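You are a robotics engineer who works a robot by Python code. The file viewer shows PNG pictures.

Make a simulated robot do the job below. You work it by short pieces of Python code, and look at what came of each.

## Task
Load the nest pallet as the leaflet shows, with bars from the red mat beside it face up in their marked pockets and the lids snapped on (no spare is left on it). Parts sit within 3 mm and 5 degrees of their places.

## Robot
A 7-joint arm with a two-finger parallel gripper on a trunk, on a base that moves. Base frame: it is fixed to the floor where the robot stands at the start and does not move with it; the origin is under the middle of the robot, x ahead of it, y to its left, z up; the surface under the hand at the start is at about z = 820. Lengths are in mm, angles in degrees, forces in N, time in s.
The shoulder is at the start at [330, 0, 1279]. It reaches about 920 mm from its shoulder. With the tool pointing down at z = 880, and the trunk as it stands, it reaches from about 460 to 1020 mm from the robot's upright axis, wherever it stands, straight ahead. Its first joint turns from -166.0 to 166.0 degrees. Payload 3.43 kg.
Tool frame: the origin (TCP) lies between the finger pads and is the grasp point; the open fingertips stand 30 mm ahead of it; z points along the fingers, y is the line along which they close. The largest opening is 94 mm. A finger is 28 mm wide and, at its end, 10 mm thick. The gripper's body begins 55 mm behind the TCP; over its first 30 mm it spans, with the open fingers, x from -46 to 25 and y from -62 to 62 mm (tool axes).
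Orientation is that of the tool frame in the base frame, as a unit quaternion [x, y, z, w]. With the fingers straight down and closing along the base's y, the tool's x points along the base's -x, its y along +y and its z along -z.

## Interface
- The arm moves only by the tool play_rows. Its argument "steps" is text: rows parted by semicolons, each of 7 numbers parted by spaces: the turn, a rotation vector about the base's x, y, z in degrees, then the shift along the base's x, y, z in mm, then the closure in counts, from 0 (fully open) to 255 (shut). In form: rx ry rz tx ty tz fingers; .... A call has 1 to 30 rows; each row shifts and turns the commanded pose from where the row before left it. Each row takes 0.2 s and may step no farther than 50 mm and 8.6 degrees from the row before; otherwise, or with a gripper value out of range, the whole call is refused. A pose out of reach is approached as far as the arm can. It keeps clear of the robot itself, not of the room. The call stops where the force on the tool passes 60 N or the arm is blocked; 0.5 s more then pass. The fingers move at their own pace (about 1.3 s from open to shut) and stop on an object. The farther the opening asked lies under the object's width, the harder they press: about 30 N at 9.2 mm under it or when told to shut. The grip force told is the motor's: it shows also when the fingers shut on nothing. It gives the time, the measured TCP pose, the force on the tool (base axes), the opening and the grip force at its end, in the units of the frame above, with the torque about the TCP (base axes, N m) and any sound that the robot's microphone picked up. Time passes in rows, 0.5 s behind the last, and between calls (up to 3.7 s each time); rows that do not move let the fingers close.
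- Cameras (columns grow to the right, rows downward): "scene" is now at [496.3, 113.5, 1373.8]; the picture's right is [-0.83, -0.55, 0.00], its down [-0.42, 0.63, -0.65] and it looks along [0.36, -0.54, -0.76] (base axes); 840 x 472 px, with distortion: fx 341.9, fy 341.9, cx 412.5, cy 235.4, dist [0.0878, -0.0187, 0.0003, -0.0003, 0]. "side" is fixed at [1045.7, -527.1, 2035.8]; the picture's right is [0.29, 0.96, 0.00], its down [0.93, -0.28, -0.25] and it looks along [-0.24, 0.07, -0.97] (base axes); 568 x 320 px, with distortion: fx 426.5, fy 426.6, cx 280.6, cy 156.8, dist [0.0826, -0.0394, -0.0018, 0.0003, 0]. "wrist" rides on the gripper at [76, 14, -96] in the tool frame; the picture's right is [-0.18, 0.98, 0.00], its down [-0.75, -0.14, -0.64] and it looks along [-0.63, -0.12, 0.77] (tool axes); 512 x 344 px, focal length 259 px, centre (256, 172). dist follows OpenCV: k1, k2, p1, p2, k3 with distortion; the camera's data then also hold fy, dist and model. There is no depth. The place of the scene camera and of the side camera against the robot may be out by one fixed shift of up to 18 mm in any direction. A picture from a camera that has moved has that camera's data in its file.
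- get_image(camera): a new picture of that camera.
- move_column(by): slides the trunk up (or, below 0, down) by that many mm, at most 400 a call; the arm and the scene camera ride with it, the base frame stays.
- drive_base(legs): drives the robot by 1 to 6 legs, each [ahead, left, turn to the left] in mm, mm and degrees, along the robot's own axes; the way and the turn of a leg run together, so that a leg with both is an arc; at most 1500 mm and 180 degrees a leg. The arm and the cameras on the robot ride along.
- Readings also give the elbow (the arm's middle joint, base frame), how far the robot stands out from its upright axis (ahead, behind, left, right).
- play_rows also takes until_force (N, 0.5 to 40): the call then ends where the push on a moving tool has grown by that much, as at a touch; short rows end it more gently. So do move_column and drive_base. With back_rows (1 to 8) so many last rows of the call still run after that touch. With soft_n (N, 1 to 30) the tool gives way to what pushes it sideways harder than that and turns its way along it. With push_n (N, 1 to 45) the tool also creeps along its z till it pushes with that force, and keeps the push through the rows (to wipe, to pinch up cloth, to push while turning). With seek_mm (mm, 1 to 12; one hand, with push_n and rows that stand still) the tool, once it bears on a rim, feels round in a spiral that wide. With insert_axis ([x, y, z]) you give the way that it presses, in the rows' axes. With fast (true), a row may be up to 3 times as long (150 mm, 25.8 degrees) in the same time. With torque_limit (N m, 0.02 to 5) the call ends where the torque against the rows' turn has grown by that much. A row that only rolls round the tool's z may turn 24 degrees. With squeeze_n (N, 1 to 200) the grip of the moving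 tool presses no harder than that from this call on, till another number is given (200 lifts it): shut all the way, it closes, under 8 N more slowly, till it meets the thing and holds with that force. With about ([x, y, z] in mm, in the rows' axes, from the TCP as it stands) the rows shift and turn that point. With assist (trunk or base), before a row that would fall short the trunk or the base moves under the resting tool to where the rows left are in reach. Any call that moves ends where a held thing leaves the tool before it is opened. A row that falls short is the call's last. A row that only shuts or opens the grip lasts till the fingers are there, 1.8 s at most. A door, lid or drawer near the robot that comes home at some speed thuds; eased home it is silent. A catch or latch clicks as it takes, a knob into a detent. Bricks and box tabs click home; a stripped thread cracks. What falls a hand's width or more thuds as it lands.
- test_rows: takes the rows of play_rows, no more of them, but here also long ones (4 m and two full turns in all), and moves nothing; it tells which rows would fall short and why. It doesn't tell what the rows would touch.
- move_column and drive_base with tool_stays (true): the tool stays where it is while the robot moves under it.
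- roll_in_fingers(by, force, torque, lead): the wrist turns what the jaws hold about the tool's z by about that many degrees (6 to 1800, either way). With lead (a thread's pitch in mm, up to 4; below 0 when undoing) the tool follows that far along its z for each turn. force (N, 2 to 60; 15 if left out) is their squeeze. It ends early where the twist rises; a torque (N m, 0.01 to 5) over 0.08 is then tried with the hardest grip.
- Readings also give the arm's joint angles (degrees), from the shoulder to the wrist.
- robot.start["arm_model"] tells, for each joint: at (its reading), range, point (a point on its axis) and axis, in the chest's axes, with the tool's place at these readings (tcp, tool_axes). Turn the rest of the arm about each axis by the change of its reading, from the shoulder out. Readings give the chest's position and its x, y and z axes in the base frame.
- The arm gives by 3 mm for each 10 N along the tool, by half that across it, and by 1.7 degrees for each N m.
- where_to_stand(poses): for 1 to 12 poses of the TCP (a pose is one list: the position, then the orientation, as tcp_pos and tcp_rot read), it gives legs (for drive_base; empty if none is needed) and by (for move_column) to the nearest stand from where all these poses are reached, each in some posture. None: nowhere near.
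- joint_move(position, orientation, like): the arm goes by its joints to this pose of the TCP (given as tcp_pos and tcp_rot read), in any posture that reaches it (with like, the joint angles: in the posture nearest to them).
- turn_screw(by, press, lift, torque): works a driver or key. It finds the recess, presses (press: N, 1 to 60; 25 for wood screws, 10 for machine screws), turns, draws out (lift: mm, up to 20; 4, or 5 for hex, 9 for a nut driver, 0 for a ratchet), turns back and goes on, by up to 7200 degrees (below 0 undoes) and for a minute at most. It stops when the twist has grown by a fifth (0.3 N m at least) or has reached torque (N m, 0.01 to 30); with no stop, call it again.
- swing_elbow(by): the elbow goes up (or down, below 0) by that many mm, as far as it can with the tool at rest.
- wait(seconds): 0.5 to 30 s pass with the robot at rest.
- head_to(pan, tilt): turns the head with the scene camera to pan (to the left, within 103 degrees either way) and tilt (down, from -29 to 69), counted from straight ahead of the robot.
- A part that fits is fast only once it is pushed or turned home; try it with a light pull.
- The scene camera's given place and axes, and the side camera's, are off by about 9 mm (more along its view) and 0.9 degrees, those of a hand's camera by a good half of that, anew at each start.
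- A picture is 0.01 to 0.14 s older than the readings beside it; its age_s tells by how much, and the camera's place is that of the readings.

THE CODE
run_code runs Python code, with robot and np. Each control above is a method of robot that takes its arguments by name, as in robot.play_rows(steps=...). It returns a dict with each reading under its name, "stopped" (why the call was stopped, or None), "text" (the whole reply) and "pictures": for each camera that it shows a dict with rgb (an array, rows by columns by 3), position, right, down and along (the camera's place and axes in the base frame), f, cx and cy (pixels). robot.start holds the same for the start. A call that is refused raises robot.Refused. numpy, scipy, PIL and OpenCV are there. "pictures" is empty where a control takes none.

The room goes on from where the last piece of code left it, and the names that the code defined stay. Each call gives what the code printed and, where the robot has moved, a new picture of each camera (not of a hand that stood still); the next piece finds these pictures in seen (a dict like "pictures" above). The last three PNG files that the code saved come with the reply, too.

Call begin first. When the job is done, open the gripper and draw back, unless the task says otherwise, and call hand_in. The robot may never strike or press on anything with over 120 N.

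Request:
begin()

```text
The code runs in /workdir/runs/start0.
time_s: 0.0
tcp_pos: [737.0, 49.4, 1251.8]
tcp_rot: [0.0, 1.0, 0.0, 0.001]
wrist_force: [0.4, 0.5, -0.4]
wrist_torque: [0.01, -0.01, 0.02]
gripper_width: 93.9
grasp_force: 0.0
joint angles: [47.7, 104.0, -74.2, 103.1, -72.4, 101.7, -120.9]
elbow: [596.6, -238.2, 1378.0]
trunk travel left (down, up): [-474.0, 136.0]
robot x, y, heading: [1.0, 1.4, -0.1]
stands out: [842.0, 450.0, 290.0, 310.0]
chest position: [330.7, 0.1, 1279.1]
chest axes: [[1.0, 0.0, -0.0002], [0.0, 1.0, 0.0], [0.0002, 0.0, 1.0]]
head pan, tilt: [-56.4, 49.3]
at 0 s; pictures: scene, wrist, side
```

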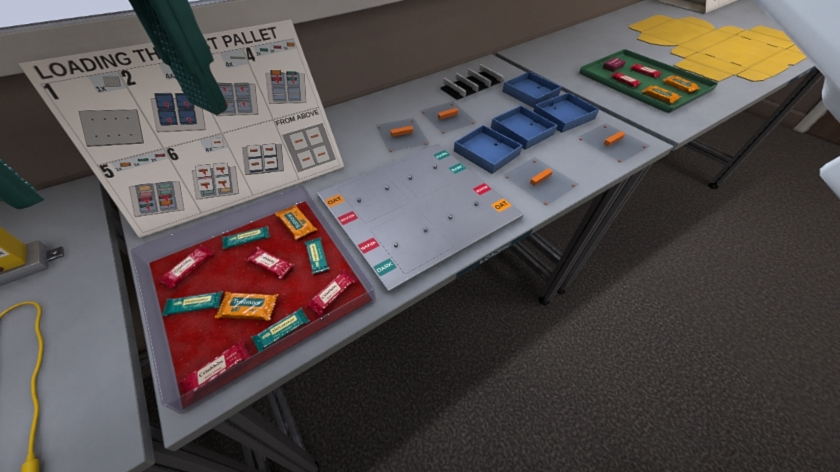

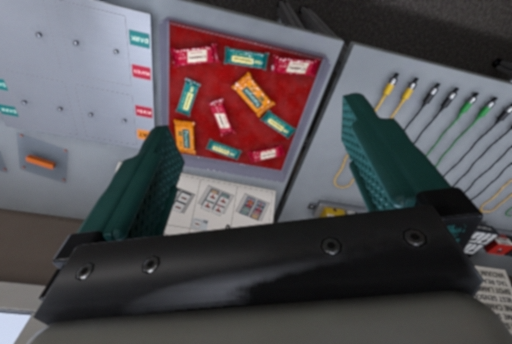

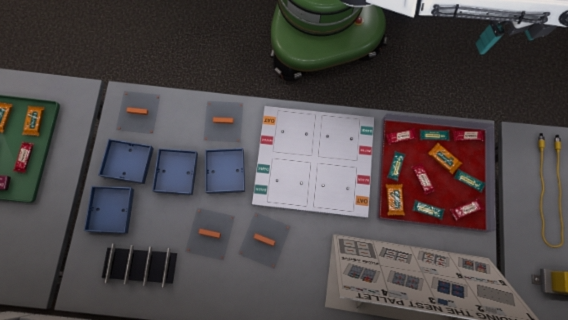

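```python
from PIL import Image
import cv2
s=robot.start
print(s.keys())
for k,v in s['pictures'].items():
    print(k,{a:b for a,b in v.items() if a!='rgb'})
print(s['arm_model'])
def crop(rgb,box,scale,name):
    im=Image.fromarray(np.asarray(rgb).astype(np.uint8)).crop(box)
    im=im.resize((int(im.width*scale),int(im.height*scale)),Image.LANCZOS); im.save(name)
crop(s['pictures']['scene']['rgb'],(10,10,360,245),4,'a.png')
crop(s['pictures']['side']['rgb'],(60,70,520,320),3,'b.png')
```

```text
dict_keys(['stopped', 'text', 'time_s', 'tcp_pos', 'tcp_rot', 'wrist_force', 'wrist_torque', 'gripper_width', 'grasp_force', 'joint angles', 'elbow', 'trunk travel left (down, up)', 'robot x, y, heading', 'stands out', 'chest position', 'chest axes', 'head pan, tilt', 'pictures', 'arm_model'])
scene {'position': array([ 496.3,  113.5, 1373.8]), 'right': array([-8.333e-01, -5.528e-01,  2.000e-04]), 'down': array([-0.4193,  0.6319, -0.6519]), 'along': array([ 0.3602, -0.5433, -0.7583]), 'f': 341.9, 'cx': 412.5, 'cy': 235.4, 'fy': 341.9, 'dist': array([ 0.0878, -0.0187,  0.0003, -0.0003,  0.    ]), 'model': 'radial', 'age_s': 0.04}
wrist {'position': array([ 660. ,   62.6, 1349.1]), 'right': array([1.853e-01, 9.827e-01, 2.000e-04]), 'down': array([ 0.7538, -0.1422,  0.6415]), 'along': array([ 0.6304, -0.1187, -0.7672]), 'f': 259.2, 'cx': 256.0, 'cy': 172.0, 'age_s': 0.048}
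side {'position': array([1045.7, -527.1, 2035.8]), 'right': array([0.2897, 0.9571, 0.    ]), 'down': array([ 0.9259, -0.2802, -0.2532]), 'along': array([-0.2424,  0.0733, -0.9674]), 'f': 426.5, 'cx': 280.6, 'cy': 156.8, 'fy': 426.6, 'dist': array([ 0.0826, -0.0394, -0.0018,  0.0003,  0.    ]), 'model': 'radial', 'age_s': 0.034}
{'at': [47.73, 104.03, -74.17, 103.11, -72.39, 101.68, -120.86], 'range': [[-164.0, 164.0], [-66.0, 124.0], [-147.0, 147.0], [2.0, 147.0], [-164.0, 164.0], [-115.0, 115.0], [-172.0, 172.0]], 'point': [[-0.3, 0.0, 100.3], [-0.3, 0.0, 0.3], [72.4, -79.9, 27.3], [266.9, -240.2, 100.2], [349.2, -172.0, 132.7], [406.0, 49.3, 178.1], [406.0, 49.3, 108.1]], 'axis': [[0.0002, 0.0, -1.0], [-0.7399, -0.6727, -0.0001], [0.6525, -0.7178, 0.2427], [-0.359, -0.0109, 0.9333], [0.5019, 0.8408, 0.2029], [-0.8587, 0.5126, -0.0002], [0.0003, 0.0003, -1.0]], 'slides': [False, False, False, False, False, False, False], 'tcp': [406.1, 49.3, -26.9], 'tool_axes': [[-1.0, -0.0004, -0.0003], [-0.0004, 1.0, 0.0003], [0.0003, 0.0003, -1.0]]}
at 0 s; pictures: a.png, b.png
```

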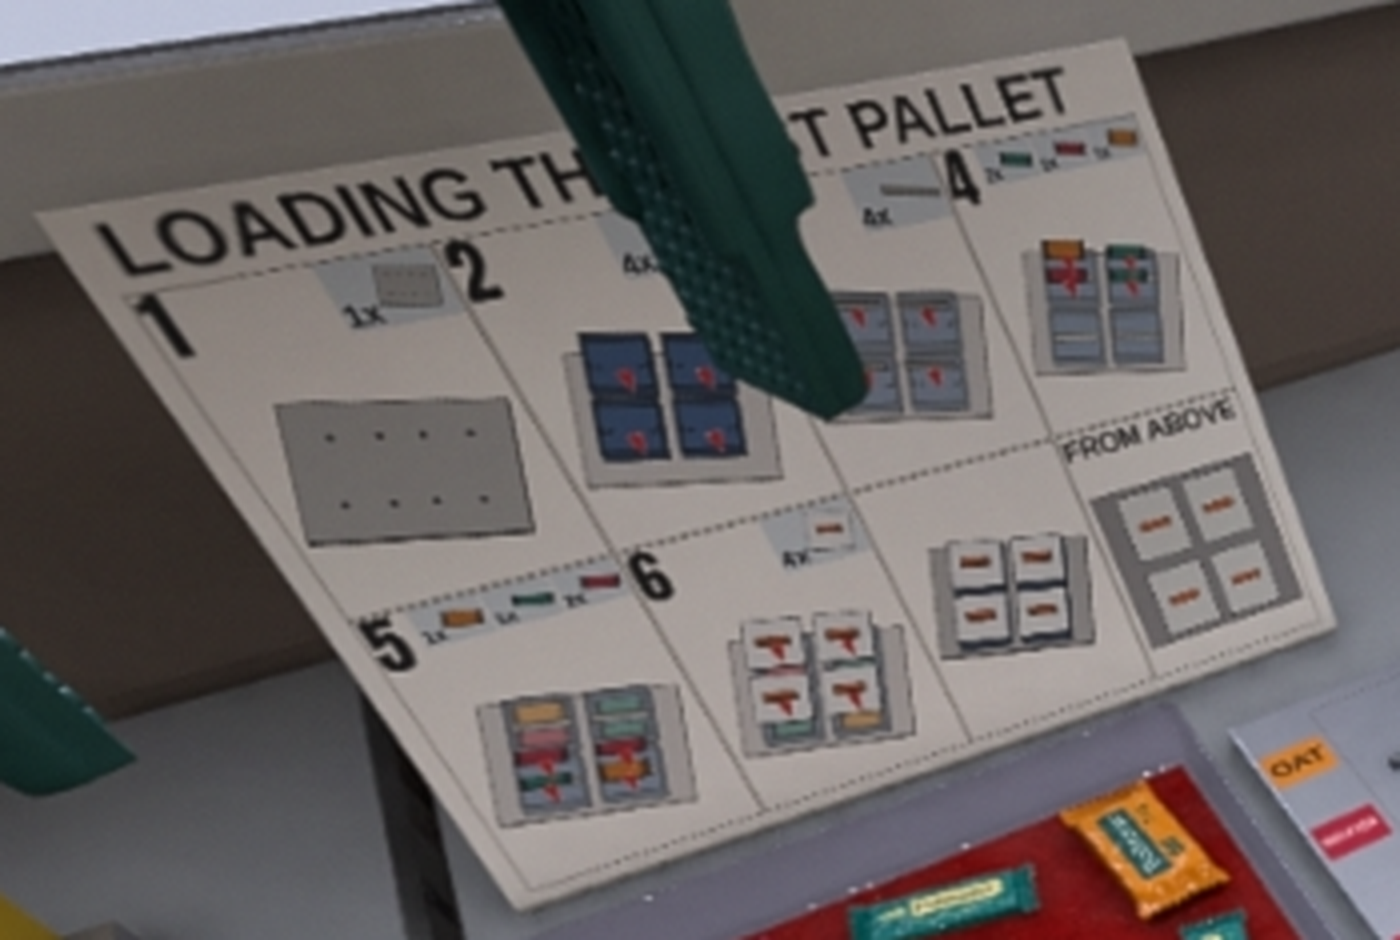

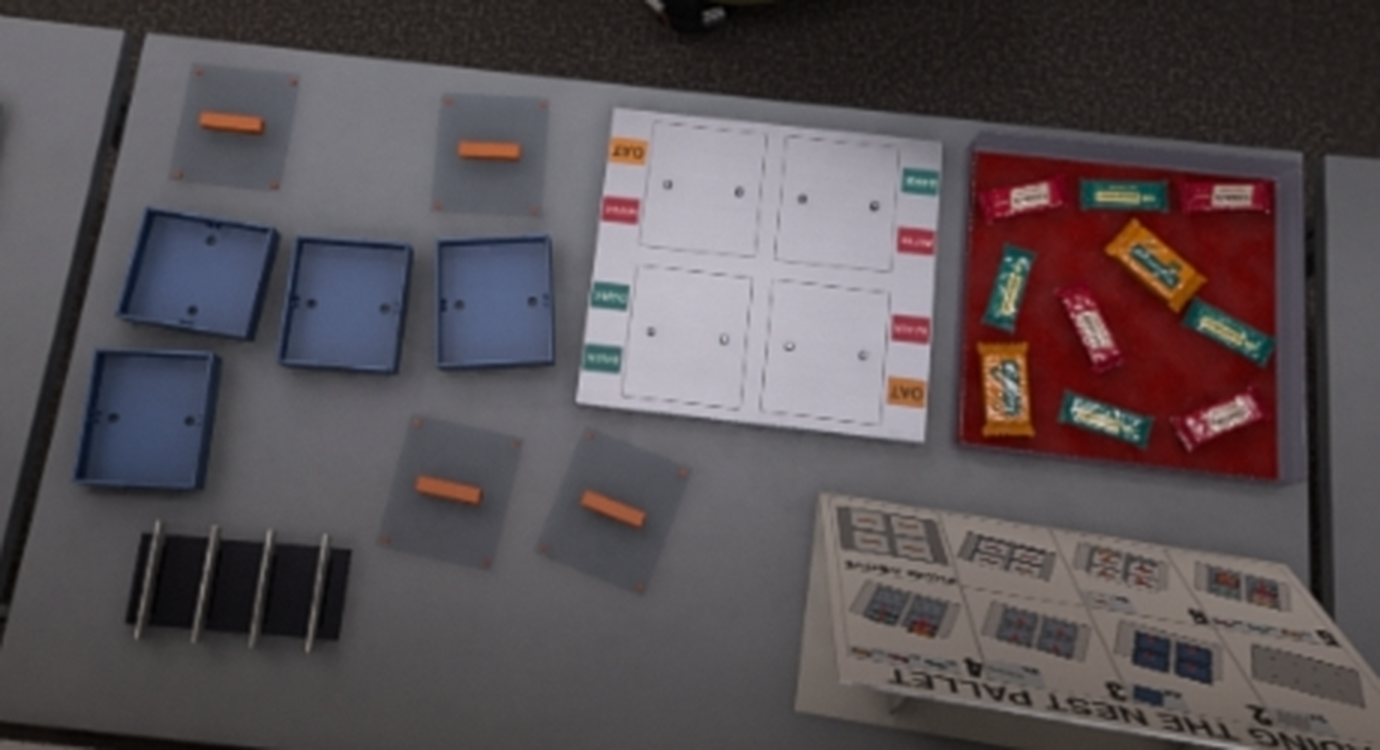

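```python
from scipy.spatial.transform import Rotation as Rot
def cam_R(c): return np.array([c['right'],c['down'],c['along']],float)
def proj(c,P):
    P=np.asarray(P,float); sh=P.shape[:-1]; P=P.reshape(-1,3)
    q=(P-np.asarray(c['position']))@cam_R(c).T
    x=q[:,0]/q[:,2]; y=q[:,1]/q[:,2]
    if 'dist' in c and c['dist'] is not None:
        k1,k2,p1,p2,k3=c['dist']; r2=x*x+y*y
        r2c=np.minimum(r2,2.5)
        rad=1+k1*r2c+k2*r2c**2+k3*r2c**3
        x,y=x*rad+2*p1*x*y+p2*(r2+2*x*x), y*rad+p1*(r2+2*y*y)+2*p2*x*y
    u=c['f']*x+c['cx']; v=c.get('fy',c['f'])*y+c['cy']
    u=np.where(q[:,2]>1,u,-1e4)
    return np.stack([u,v],-1).reshape(sh+(2,))
def ray(c,uv):
    uv=np.asarray(uv,float).reshape(-1,2)
    K=np.array([[c['f'],0,c['cx']],[0,c.get('fy',c['f']),c['cy']],[0,0,1]])
    d=np.asarray(c['dist'],float) if 'dist' in c else np.zeros(5)
    n=cv2.undistortPointsIter(uv.reshape(-1,1,2),K,d,None,None,(3,50,1e-9)).reshape(-1,2)
    D=np.c_[n,np.ones(len(n))]@cam_R(c)
    return D/np.linalg.norm(D,axis=1,keepdims=True)
def back(c,uv,z):
    D=ray(c,uv); p=np.asarray(c['position'],float)
    return p+D*((z-p[2])/D[:,2])[:,None]
def ortho(c,x0,x1,y0,y1,z,s,name=None,grid=50):
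    # image: up = +x, left = +y
    xs=np.arange(x1,x0,-1/s); ys=np.arange(y1,y0,-1/s)
    X,Y=np.meshgrid(xs,ys,indexing='ij')
    uv=proj(c,np.stack([X,Y,np.full_like(X,z)],-1)).astype(np.float32)
    im=cv2.remap(np.ascontiguousarray(c['rgb']).astype(np.uint8),uv[...,0],uv[...,1],cv2.INTER_CUBIC)
    raw=im.copy()
    if grid:
        for x in np.arange(np.ceil(x0/grid)*grid,x1,grid):
            r=int(round((x1-x)*s)); cv2.line(im,(0,r),(12,r),(255,255,0),1); cv2.putText(im,str(int(x)),(14,r+4),0,0.4,(255,255,0),1)
            for y in np.arange(np.ceil(y0/grid)*grid,y1,grid):
                cv2.drawMarker(im,(int(round((y1-y)*s)),r),(255,255,0),cv2.MARKER_CROSS,5,1)
        for y in np.arange(np.ceil(y0/grid)*grid,y1,grid):
            q=int(round((y1-y)*s)); cv2.line(im,(q,0),(q,12),(255,255,0),1); cv2.putText(im,str(int(y)),(q-14,24),0,0.4,(255,255,0),1)
    if name: Image.fromarray(im).save(name)
    return raw
P=s['pictures']
ortho(P['side'],350,1200,-1050,350,820,1,'a.png',100)
ortho(P['scene'],350,1200,-1050,350,820,1,'b.png',100)
```

```text
at 0 s; pictures: a.png, b.png
```

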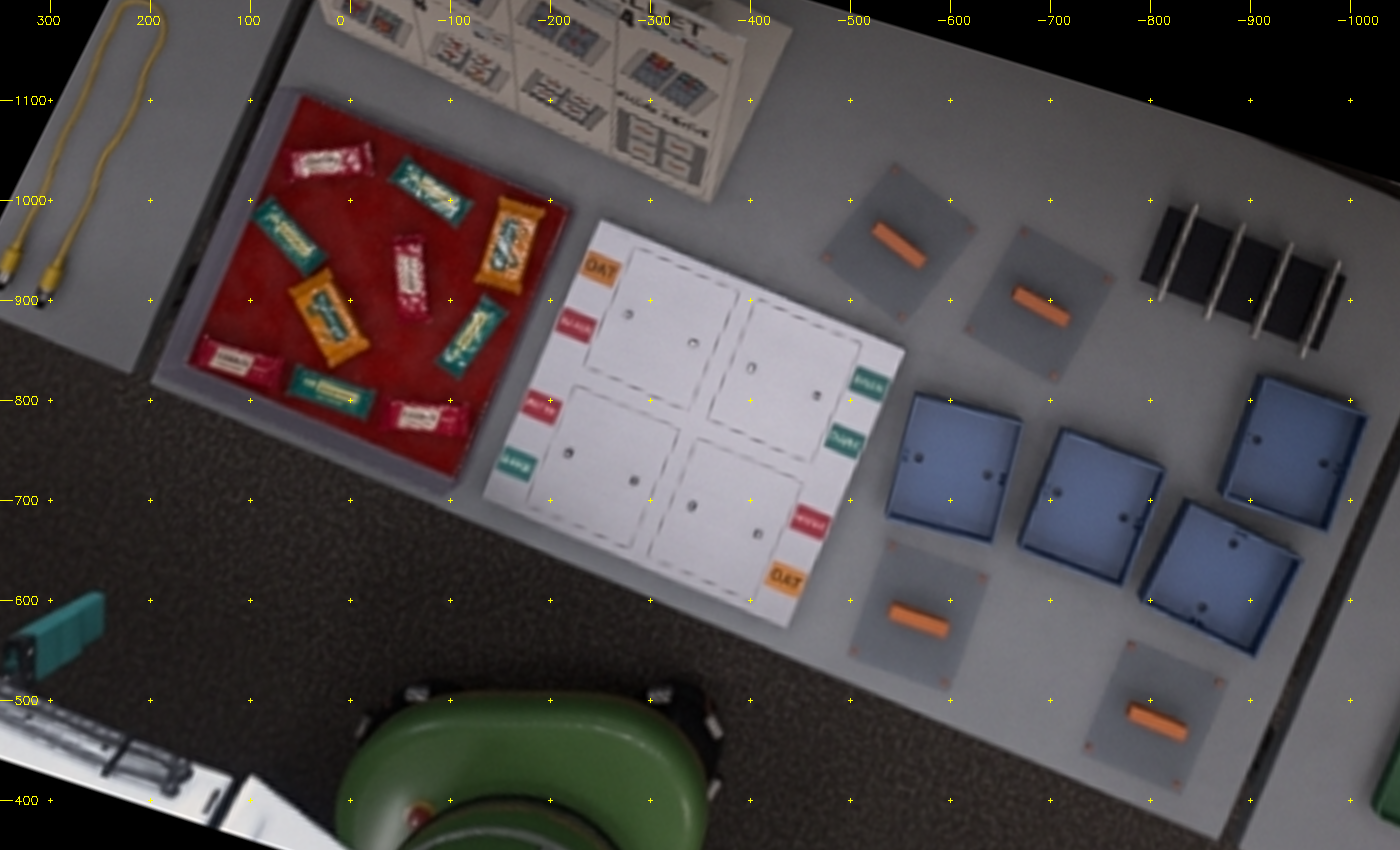

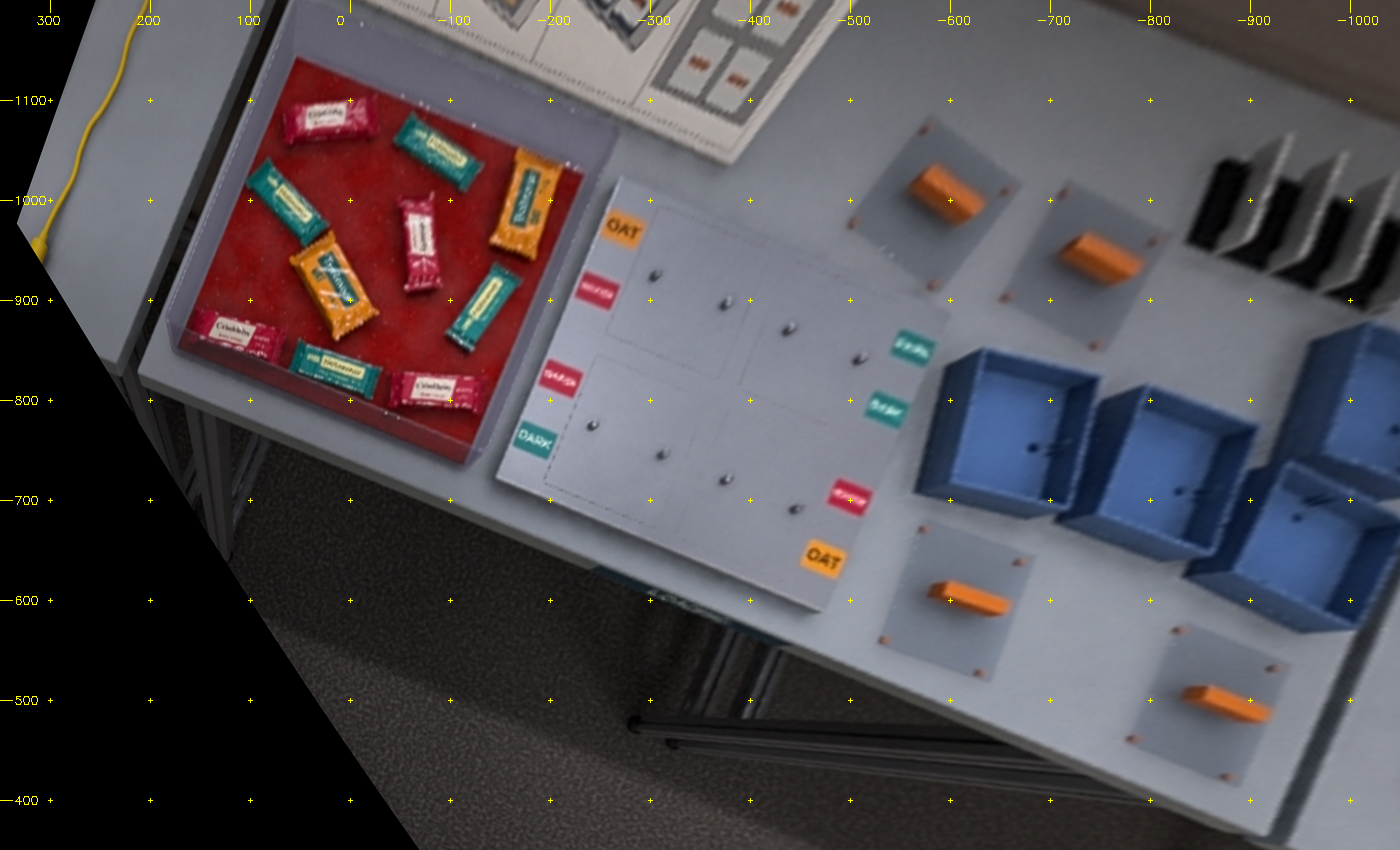

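```python
for z in (50,200): print(back(P['side'],[(290,80),(380,55),(330,68),(272,30),(385,25)],z).round())
crop(P['side']['rgb'],(220,0,568,110),4,'a.png')
TH=np.radians(-23)
def T2B(u,v,z): return np.array([u*np.cos(TH)-v*np.sin(TH),u*np.sin(TH)+v*np.cos(TH),z])
def B2T(p): p=np.asarray(p,float); return np.stack([p[...,0]*np.cos(TH)+p[...,1]*np.sin(TH),-p[...,0]*np.sin(TH)+p[...,1]*np.cos(TH),p[...,2]],-1)
R0=Rot.from_quat([0,1,0,0])
def Rdown(yaw): return Rot.from_euler('z',yaw,degrees=True)*R0
def pose(u,v,z,yaw): return list(map(float,T2B(u,v,z)))+list(map(float,Rdown(yaw-23).as_quat()))
for name,pl in dict(all=[(760,-558),(1200,-550),(1060,-577),(780,60),(930,-90),(1000,450),(740,450)],right=[(760,-558),(1200,-550),(1200,-380),(1060,-577),(780,60),(930,60),(780,-90)],left=[(780,-90),(930,-90),(1000,450),(740,450)]).items():
    try: print(name,robot.where_to_stand(poses=[pose(u,v,860,0) for u,v in pl])['text'])
    except Exception as e: print(name,e)
```

```text
[[ 180. -216.   50.]
 [ 183.  261.   50.]
 [ 176.   -3.   50.]
 [-113. -223.   50.]
 [  32.  343.   50.]]
[[ 245. -239.  200.]
 [ 248.  202.  200.]
 [ 242.  -42.  200.]
 [ -26. -246.  200.]
 [ 108.  277.  200.]]
all legs: [[375.0, -375.0, 0.0]]
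by: 0.0
right legs: [[300.0, -525.0, 0.0]]
by: 0.0
left legs: [[225.0, 0.0, 0.0]]
by: 0.0
at 0 s; pictures: scene, wrist, side, a.png
```

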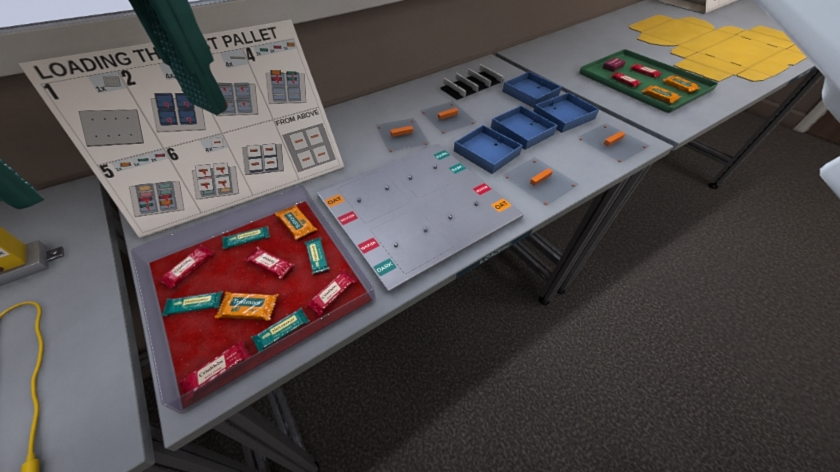

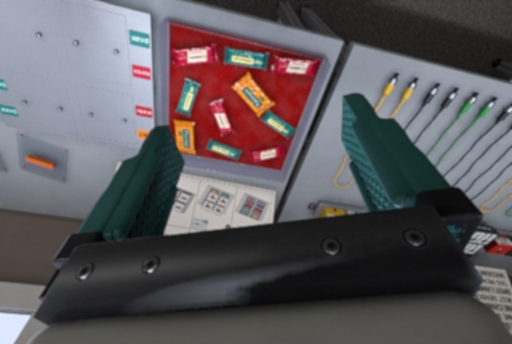

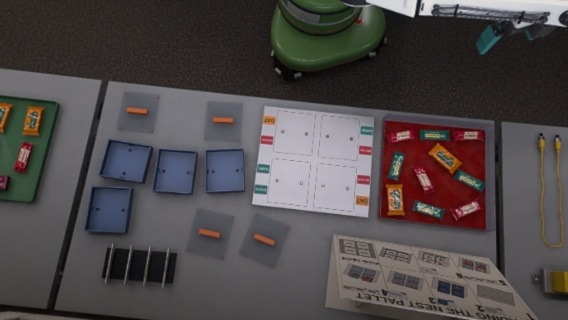

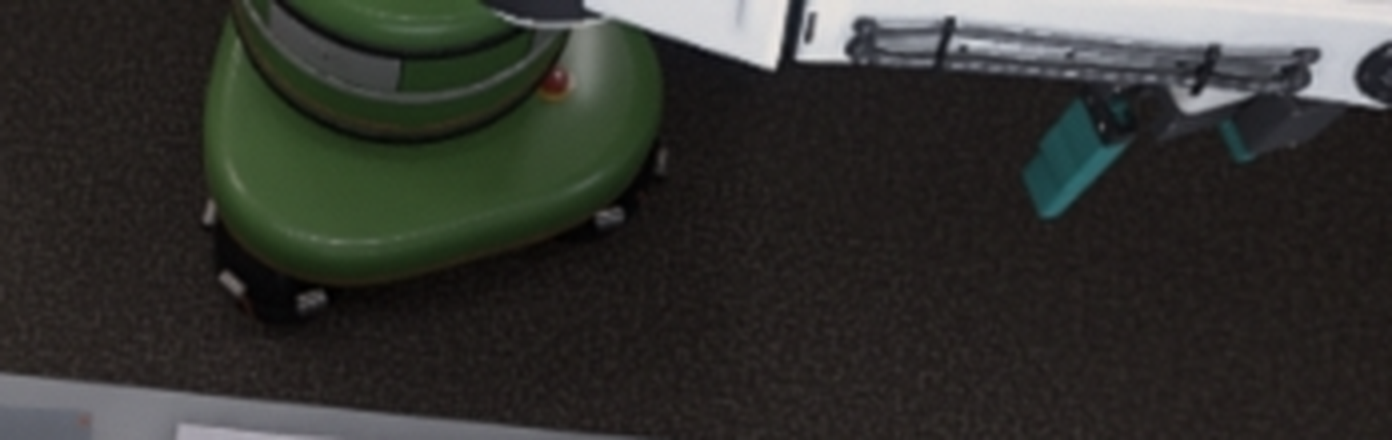

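```python
r=robot.drive_base(legs=[[0,0,-23],[150,60,0]])
print(r['text'])
r=robot.head_to(pan=5,tilt=42)
print(r['text'])
```

```text
time_s: 3.1
tcp_pos: [858.8, -240.9, 1251.7]
tcp_rot: [0.197, 0.98, 0.0, 0.001]
wrist_force: [0.0, 0.1, 0.4]
wrist_torque: [-0.01, 0.0, -0.04]
gripper_width: 93.9
grasp_force: 0.0
joint angles: [47.7, 104.0, -74.2, 103.1, -72.4, 101.7, -120.9]
elbow: [616.2, -454.6, 1378.0]
trunk travel left (down, up): [-474.0, 136.0]
robot x, y, heading: [158.3, -0.4, -22.5]
stands out: [842.0, 450.0, 310.0, 310.0]
chest position: [463.1, -129.7, 1279.2]
chest axes: [[0.9221, -0.3869, -0.0001], [0.3869, 0.9221, 0.0001], [0.0, -0.0001, 1.0]]
head pan, tilt: [-56.4, 49.3]
time_s: 4.8
tcp_pos: [858.7, -240.9, 1251.5]
tcp_rot: [0.197, 0.98, 0.0, 0.001]
wrist_force: [0.2, 0.1, 0.1]
wrist_torque: [0.01, -0.01, -0.03]
gripper_width: 93.9
grasp_force: 0.0
joint angles: [47.7, 104.0, -74.2, 103.1, -72.4, 101.7, -120.9]
elbow: [616.2, -454.6, 1378.0]
trunk travel left (down, up): [-474.0, 136.0]
robot x, y, heading: [158.0, -0.4, -22.5]
stands out: [842.0, 450.0, 310.0, 310.0]
chest position: [463.0, -129.7, 1279.2]
chest axes: [[0.9221, -0.3869, -0.0002], [0.3869, 0.9221, 0.0], [0.0002, -0.0001, 1.0]]
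head pan, tilt: [5.0, 42.1]
at 5 s; pictures: scene, wrist, side
```

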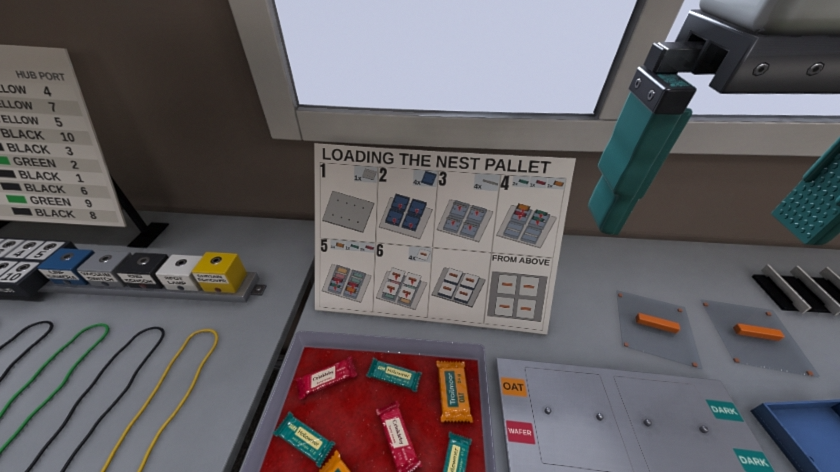

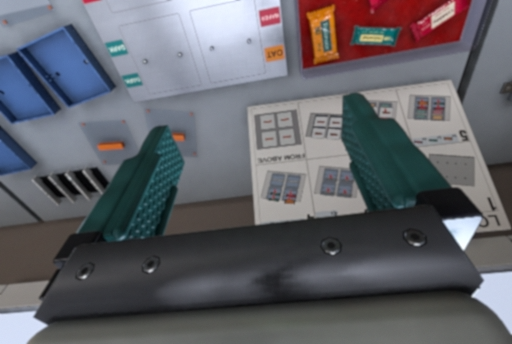

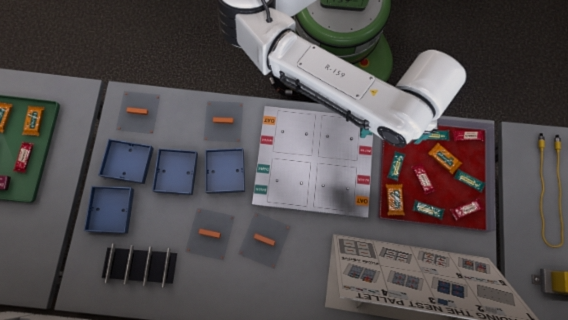

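```python
c=seen['scene']
print({a:b for a,b in c.items() if a!='rgb'})
crop(c['rgb'],(305,135,585,340),5,'a.png')
# leaflet corners by triangulation
def tri(obs):
    A=np.zeros((3,3)); b=np.zeros(3)
    for c,uv in obs:
        d=ray(c,uv)[0]; M=np.eye(3)-np.outer(d,d); A+=M; b+=M@np.asarray(c['position'])
    X=np.linalg.solve(A,b)
    return X,[np.round(proj(c,X)-np.array(uv),1) for c,uv in obs]
for a,b in [((19,63),(314,143)),((292,20),(576,158)),((344,167),(548,334)),((139,237),(315,310))]:
    X,e=tri([(P['scene'],a),(c,b)]); print(B2T(X).round(),e)
```

```text
{'position': array([ 743.7,  -25.9, 1386.7]), 'right': array([-0.3045, -0.9525,  0.    ]), 'down': array([-0.6381,  0.204 , -0.7424]), 'along': array([ 0.7071, -0.2261, -0.67  ]), 'f': 341.9, 'cx': 412.5, 'cy': 235.4, 'fy': 341.9, 'dist': array([ 0.0878, -0.0187,  0.0003, -0.0003,  0.    ]), 'model': 'radial', 'age_s': 0.033}
[1208.  481. 1117.] [array([3.5, 1.2]), array([-1.8, -1.3])]
[1166.   74. 1129.] [array([ 0.8, -0.7]), array([-1.5,  0.5])]
[1039.   73.  869.] [array([ 1.3, -0.8]), array([-2.3, -0. ])]
[1054.  482.  865.] [array([ 2.8, -0.2]), array([-2. , -0.7])]
at 5 s; pictures: a.png
```

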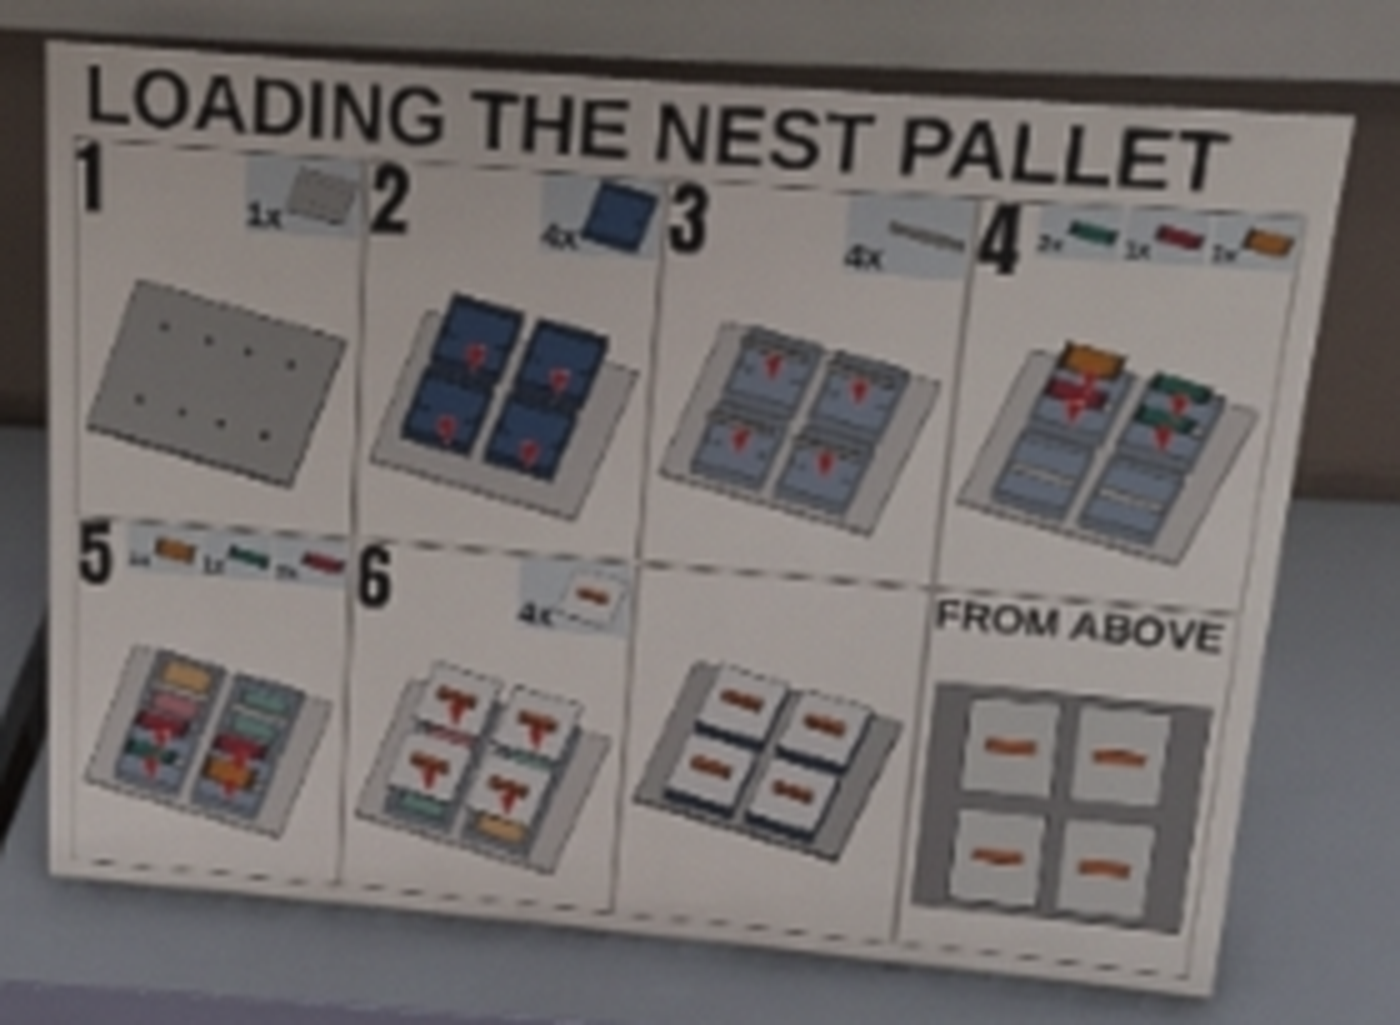

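```python
import time, pickle
ST={'r':r,'g':0}
RT=Rot.from_euler('z',TH)   # table -> base
def upd(r):
    ST['r']=r; return r
def cur():
    r=ST['r']; return np.array(r['tcp_pos'],float),Rot.from_quat(r['tcp_rot'])
def yaw_of(R):
    M=(RT.inv()*R*R0.inv()).as_matrix(); return np.degrees(np.arctan2(M[1,0],M[0,0]))
def stat(r=None,tag=''):
    r=r or ST['r']; p=B2T(r['tcp_pos']); R=Rot.from_quat(r['tcp_rot']); z=(RT.inv()*R).apply([0,0,1])
    print(tag,'t',r['time_s'],'T',p.round(1),'yaw %.1f'%yaw_of(R),'zax',z.round(3),'F',B2T(r['wrist_force']).round(1),'M',B2T(r['wrist_torque']).round(2),'w',r['gripper_width'],'gf',r['grasp_force'],'stop',r['stopped'],{k:v for k,v in r.items() if 'sound' in k or 'heard' in k})
def mkrows(p0,Ra,p1,Rb,g,step=40,astep=7.5,nmin=1):
    d=p1-p0; rv=(Rb*Ra.inv()).as_rotvec(degrees=True)
    n=int(max(nmin,np.ceil(np.linalg.norm(d)/step),np.ceil(np.linalg.norm(rv)/astep)))
    return [list(rv/n)+list(d/n)+[g]]*n
def fmt(rows): return '; '.join(' '.join('%.3f'%x for x in r[:6])+' %d'%r[6] for r in rows)
def play(rows,**kw):
    for i in range(0,len(rows),30):
        r=upd(robot.play_rows(steps=fmt(rows[i:i+30]),**kw))
        if r['stopped']: break
    ST['g']=rows[-1][6]
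    return r
def RofT(yaw,tilt=None):
    R=Rot.from_euler('z',yaw,degrees=True)*R0
    if tilt is not None: R=Rot.from_rotvec(tilt,degrees=True)*R
    return RT*R
def go(u,v,z,yaw=0,tilt=None,g=None,step=40,astep=7.5,quiet=False,R=None,**kw):
    p0,Ra=cur(); g=ST['g'] if g is None else g
    r=play(mkrows(p0,Ra,T2B(u,v,z),R if R is not None else RofT(yaw,tilt),g,step,astep),**kw)
    if not quiet or r['stopped']: stat(r)
    return r
def test(u,v,z,yaw=0,tilt=None):
    p0,Ra=cur()
    print(robot.test_rows(steps=fmt(mkrows(p0,Ra,T2B(u,v,z),RofT(yaw,tilt),ST['g'])))['text'])
SH=[]
def snap(cam='wrist'):
    r=robot.get_image(camera=cam); c=dict(r['pictures'][cam]); 
    rr=r if 'tcp_pos' in r else ST['r']
    c['tcp']=np.array(rr['tcp_pos']); c['rot']=np.array(rr['tcp_rot']); c['cam']=cam; c['base']=ST['r']['robot x, y, heading']
    SH.append(c); return c
stat()
r=upd(robot.drive_base(legs=[[110,-250,0]])); print(r['text'])
test(800,-20,1000)
x=robot.get_image(camera='wrist'); print(x.keys(), x['text'])
```

```text
t 4.8 T [ 884.6  113.8 1251.5] yaw 0.3 zax [ 0.002  0.    -1.   ] F [0.1 0.2 0.1] M [ 0.01 -0.01 -0.03] w 93.9 gf 0.0 stop None {}
time_s: 6.9
tcp_pos: [861.9, -519.0, 1251.2]
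tcp_rot: [0.197, 0.98, 0.0, 0.001]
wrist_force: [1.4, -0.4, -0.7]
wrist_torque: [0.0, 0.02, -0.04]
gripper_width: 93.9
grasp_force: 0.1
joint angles: [47.7, 104.0, -74.2, 103.1, -72.4, 101.7, -120.8]
elbow: [620.1, -730.0, 1378.0]
trunk travel left (down, up): [-474.0, 136.0]
robot x, y, heading: [162.9, -279.0, -22.7]
stands out: [842.0, 450.0, 346.0, 344.0]
chest position: [470.1, -407.0, 1278.5]
chest axes: [[0.9223, -0.3865, -0.0003], [0.3865, 0.9223, 0.0002], [0.0002, -0.0003, 1.0]]
head pan, tilt: [5.0, 42.1]
every row is in reach
dict_keys(['stopped', 'text', 'taken', 'pictures']) taken
at 7 s; pictures: scene, wrist, side
```

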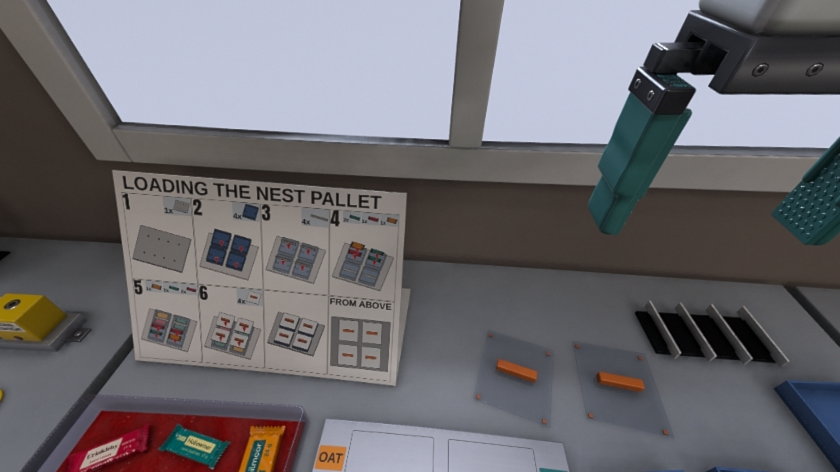

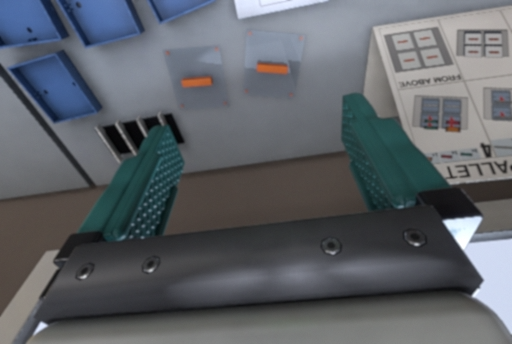

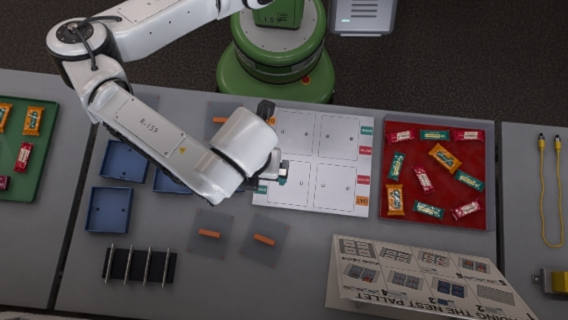

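```python
r=upd(robot.head_to(pan=-25,tilt=62))
go(790,-20,1000)
c=snap(); crop(c['rgb'],(0,0,512,344),2.5,'a.png')
print({a:b for a,b in c.items() if a!='rgb'})
print(ST['r']['text'])
```

```text
t 10.5 T [ 790.6  -17.  1000.2] yaw 0.3 zax [ 0.002  0.    -1.   ] F [ 1.   0.9 -0.6] M [-0.   -0.02 -0.01] w 93.9 gf 0.1 stop None {}
{'position': array([ 655.7, -283.3, 1097. ]), 'right': array([ 0.5489,  0.8359, -0.    ]), 'down': array([ 0.6401, -0.4204,  0.6431]), 'along': array([ 0.5375, -0.3529, -0.7658]), 'f': 259.2, 'cx': 256.0, 'cy': 172.0, 'age_s': 0.027, 'tcp': array([ 721.1, -324.6, 1000.2]), 'rot': array([0.197, 0.98 , 0.   , 0.001]), 'cam': 'wrist', 'base': [162.9, -279.0, -22.7]}
time_s: 10.5
tcp_pos: [721.1, -324.6, 1000.2]
tcp_rot: [0.197, 0.98, 0.0, 0.001]
wrist_force: [1.3, 0.4, -0.6]
wrist_torque: [-0.01, -0.02, -0.01]
gripper_width: 93.9
grasp_force: 0.1
joint angles: [24.2, 86.2, -102.5, 135.8, -101.7, 84.1, -67.4]
elbow: [750.9, -650.7, 1246.0]
joints allow a turn about the tool's z of: [250.0, -110.0]
trunk travel left (down, up): [-474.0, 136.0]
robot x, y, heading: [162.9, -279.0, -22.7]
stands out: [754.0, 450.0, 346.0, 344.0]
chest position: [470.1, -406.8, 1278.6]
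chest axes: [[0.9222, -0.3867, -0.0002], [0.3867, 0.9222, 0.0], [0.0002, -0.0001, 1.0]]
head pan, tilt: [-25.0, 62.1]
at 11 s; pictures: scene, wrist, side, a.png
```

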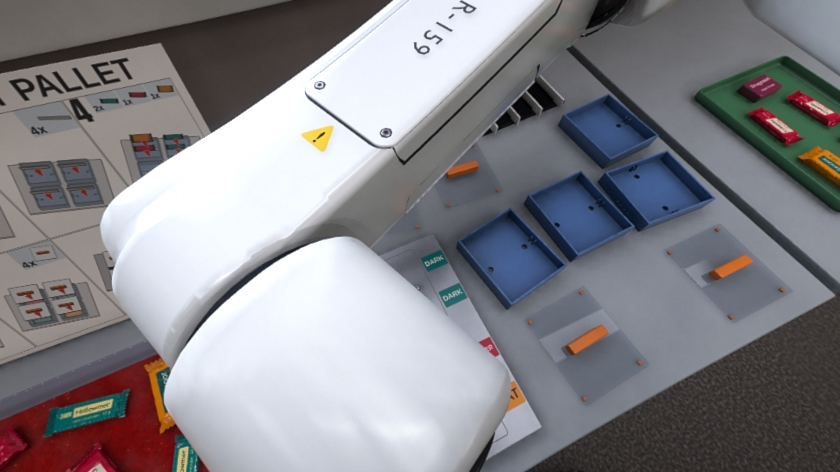

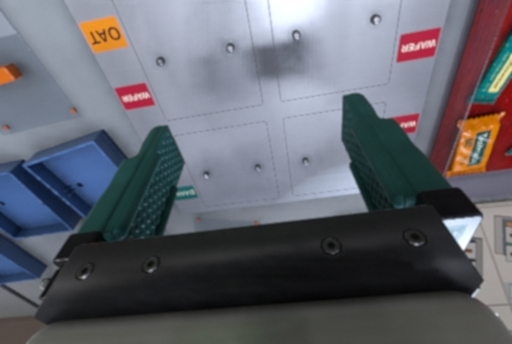

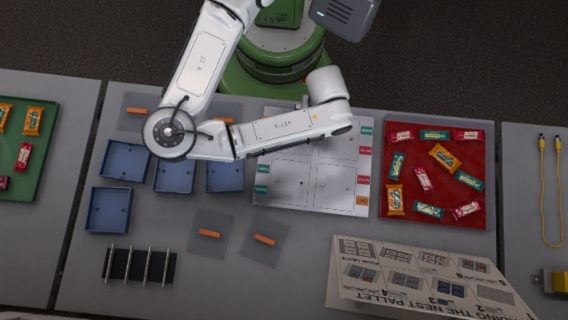

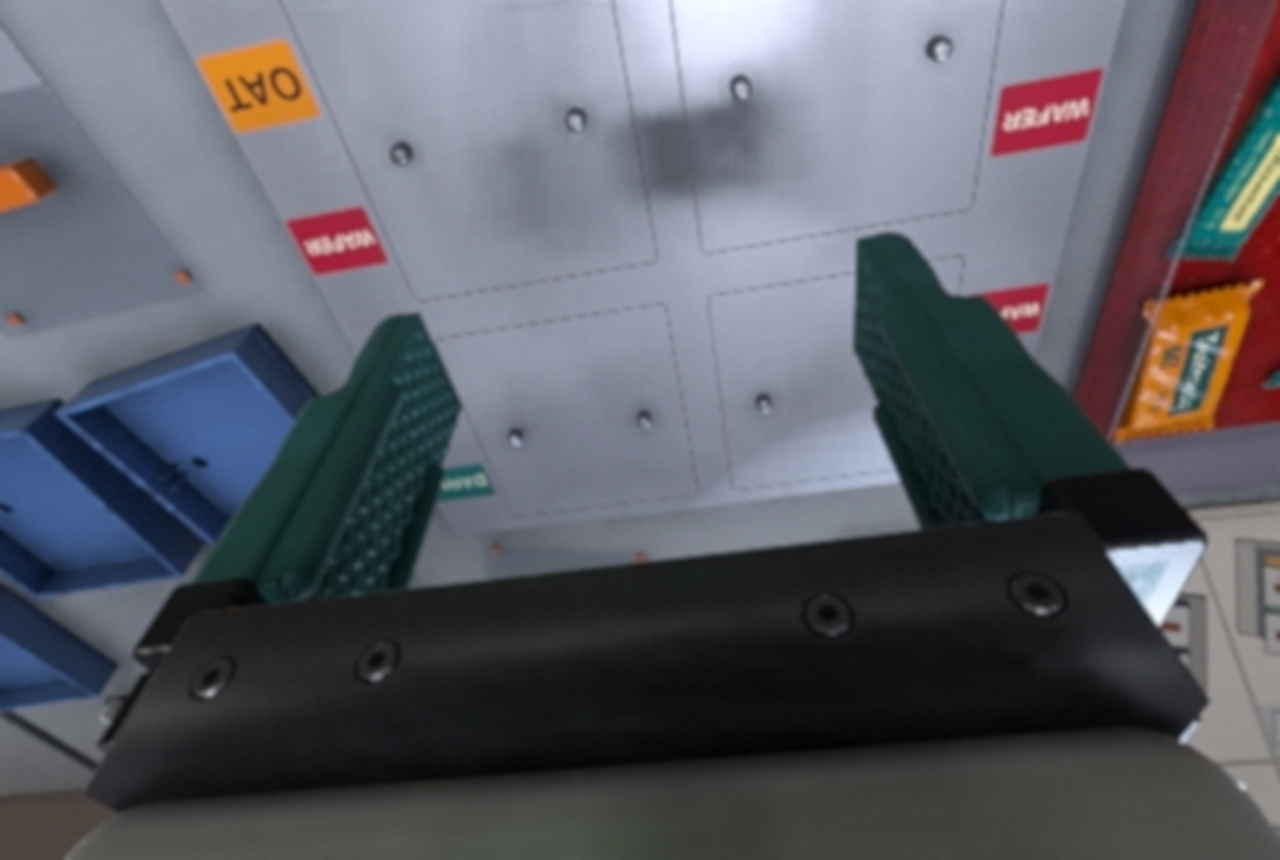

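```python
views=[(790,-20,1060,0,None),(780,60,960,0,None),(780,-100,960,0,None),(830,-60,1000,-45,None),(860,-80,1020,-90,None),(830,20,1000,45,None),(860,40,1020,90,None),(850,-20,1020,0,[0,25,0]),(880,-20,980,0,[0,20,0])]
for u,v,z,yaw,t in views:
    test(u,v,z,yaw,t)
```

```text
every row is in reach
every row is in reach
every row is in reach
every row is in reach
every row is in reach
every row is in reach
every row is in reach
every row is in reach
every row is in reach
at 11 s; pictures: scene, wrist, side
```

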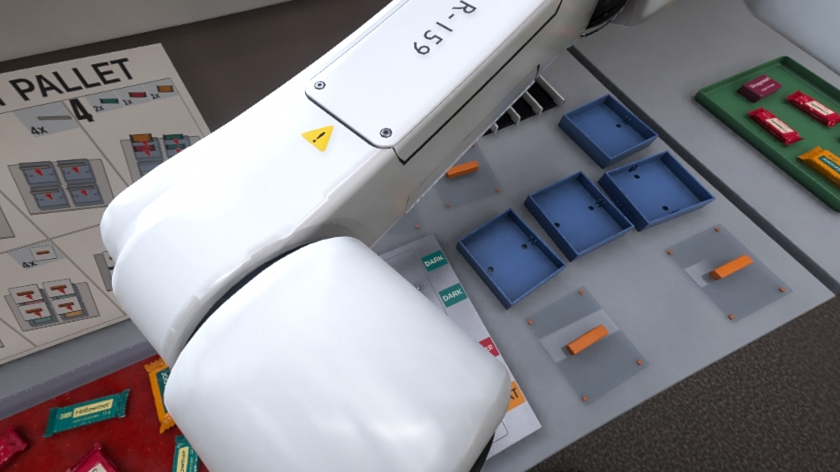

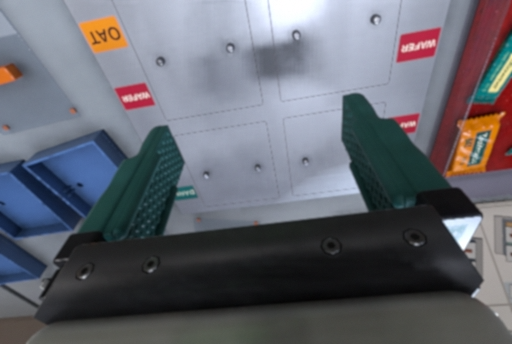

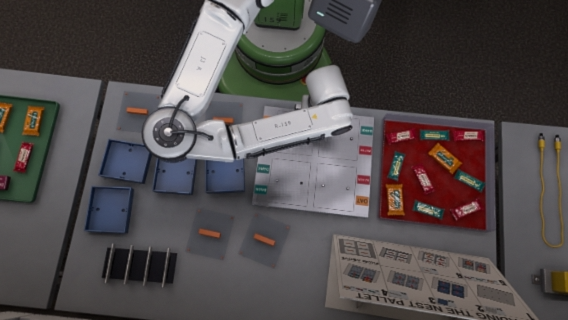

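```python
def settle(t=0.5): return upd(robot.wait(seconds=t))
def look(u,v,z,yaw=0,tilt=None,**kw):
    r=go(u,v,z,yaw,tilt,quiet=True,**kw)
    if r['stopped']: raise Exception(r['text'])
    settle(); stat(); return snap()
def sheet(cs,name,cols=3,sc=1):
    ims=[np.asarray(c['rgb'] if isinstance(c,dict) else c).astype(np.uint8) for c in cs]
    h,w=ims[0].shape[:2]; rows=-(-len(ims)//cols); S=np.zeros((rows*h,cols*w,3),np.uint8)
    for i,m in enumerate(ims): S[i//cols*h:i//cols*h+h,i%cols*w:i%cols*w+w]=m
    Image.fromarray(S).resize((int(cols*w*sc),int(rows*h*sc)),Image.LANCZOS).save(name)
CAL=[SH[-1]]
for u,v,z,yaw,t in views:
    CAL.append(look(u,v,z,yaw,t))
sheet(CAL[1:],'a.png')
```

```text
t 11.9 T [ 790.1  -22.9 1060.1] yaw -0.3 zax [ 0.    -0.002 -1.   ] F [0.2 0.1 0. ] M [-0.02 -0.01  0.  ] w 93.9 gf 0.0 stop None {}
 t 13.7 T [779.9  61.  958.1] yaw -0.3 zax [ 0.    -0.002 -1.   ] F [0.1 0.5 0. ] M [-0.01  0.01 -0.01] w 93.9 gf 0.1 stop None {}
 t 15.7 T [ 777.6 -101.8  961.2] yaw 0.3 zax [-0.     0.002 -1.   ] F [-0.8  0.3 -0.1] M [ 0.    0.   -0.01] w 93.9 gf 0.0 stop None {}
 t 18.0 T [ 832.   -58.2 1001.3] yaw -44.7 zax [-0.004  0.001 -1.   ] F [0.4 0.4 0. ] M [0.02 0.03 0.02] w 93.9 gf 0.0 stop None {}
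 t 20.4 T [ 859.1  -80.2 1021.8] yaw -90.2 zax [ 0.002 -0.001 -1.   ] F [-0.2  0.6  0.7] M [-0.01  0.01 -0.02] w 93.9 gf 0.0 stop None {}
 t 25.4 T [829.4  21.7 998.6] yaw 44.8 zax [-0.001  0.002 -1.   ] F [-0.5  1.1  0.2] M [-0.01  0.01 -0.01] w 93.9 gf 0.1 stop None {}
 t 27.6 T [ 860.1   39.8 1020.5] yaw 90.2 zax [-0.005 -0.004 -1.   ] F [ 0.4 -0.2 -0.2] M [ 0.    0.02 -0.02] w 93.9 gf 0.2 stop None {}
 t 31.1 T [ 850.8  -20.1 1022. ] yaw -0.0 zax [-0.421 -0.008 -0.907] F [-0.3  0.9  0.2] M [ 0.01  0.02 -0.03] w 93.9 gf 0.1 stop None {}
 t 32.6 T [878.7 -19.5 980.9] yaw -0.3 zax [-0.345  0.007 -0.939] F [1.1 0.2 0.1] M [-0.01  0.01  0.02] w 93.9 gf 0.1 stop None {}
at 33 s; pictures: scene, wrist, side, a.png
```

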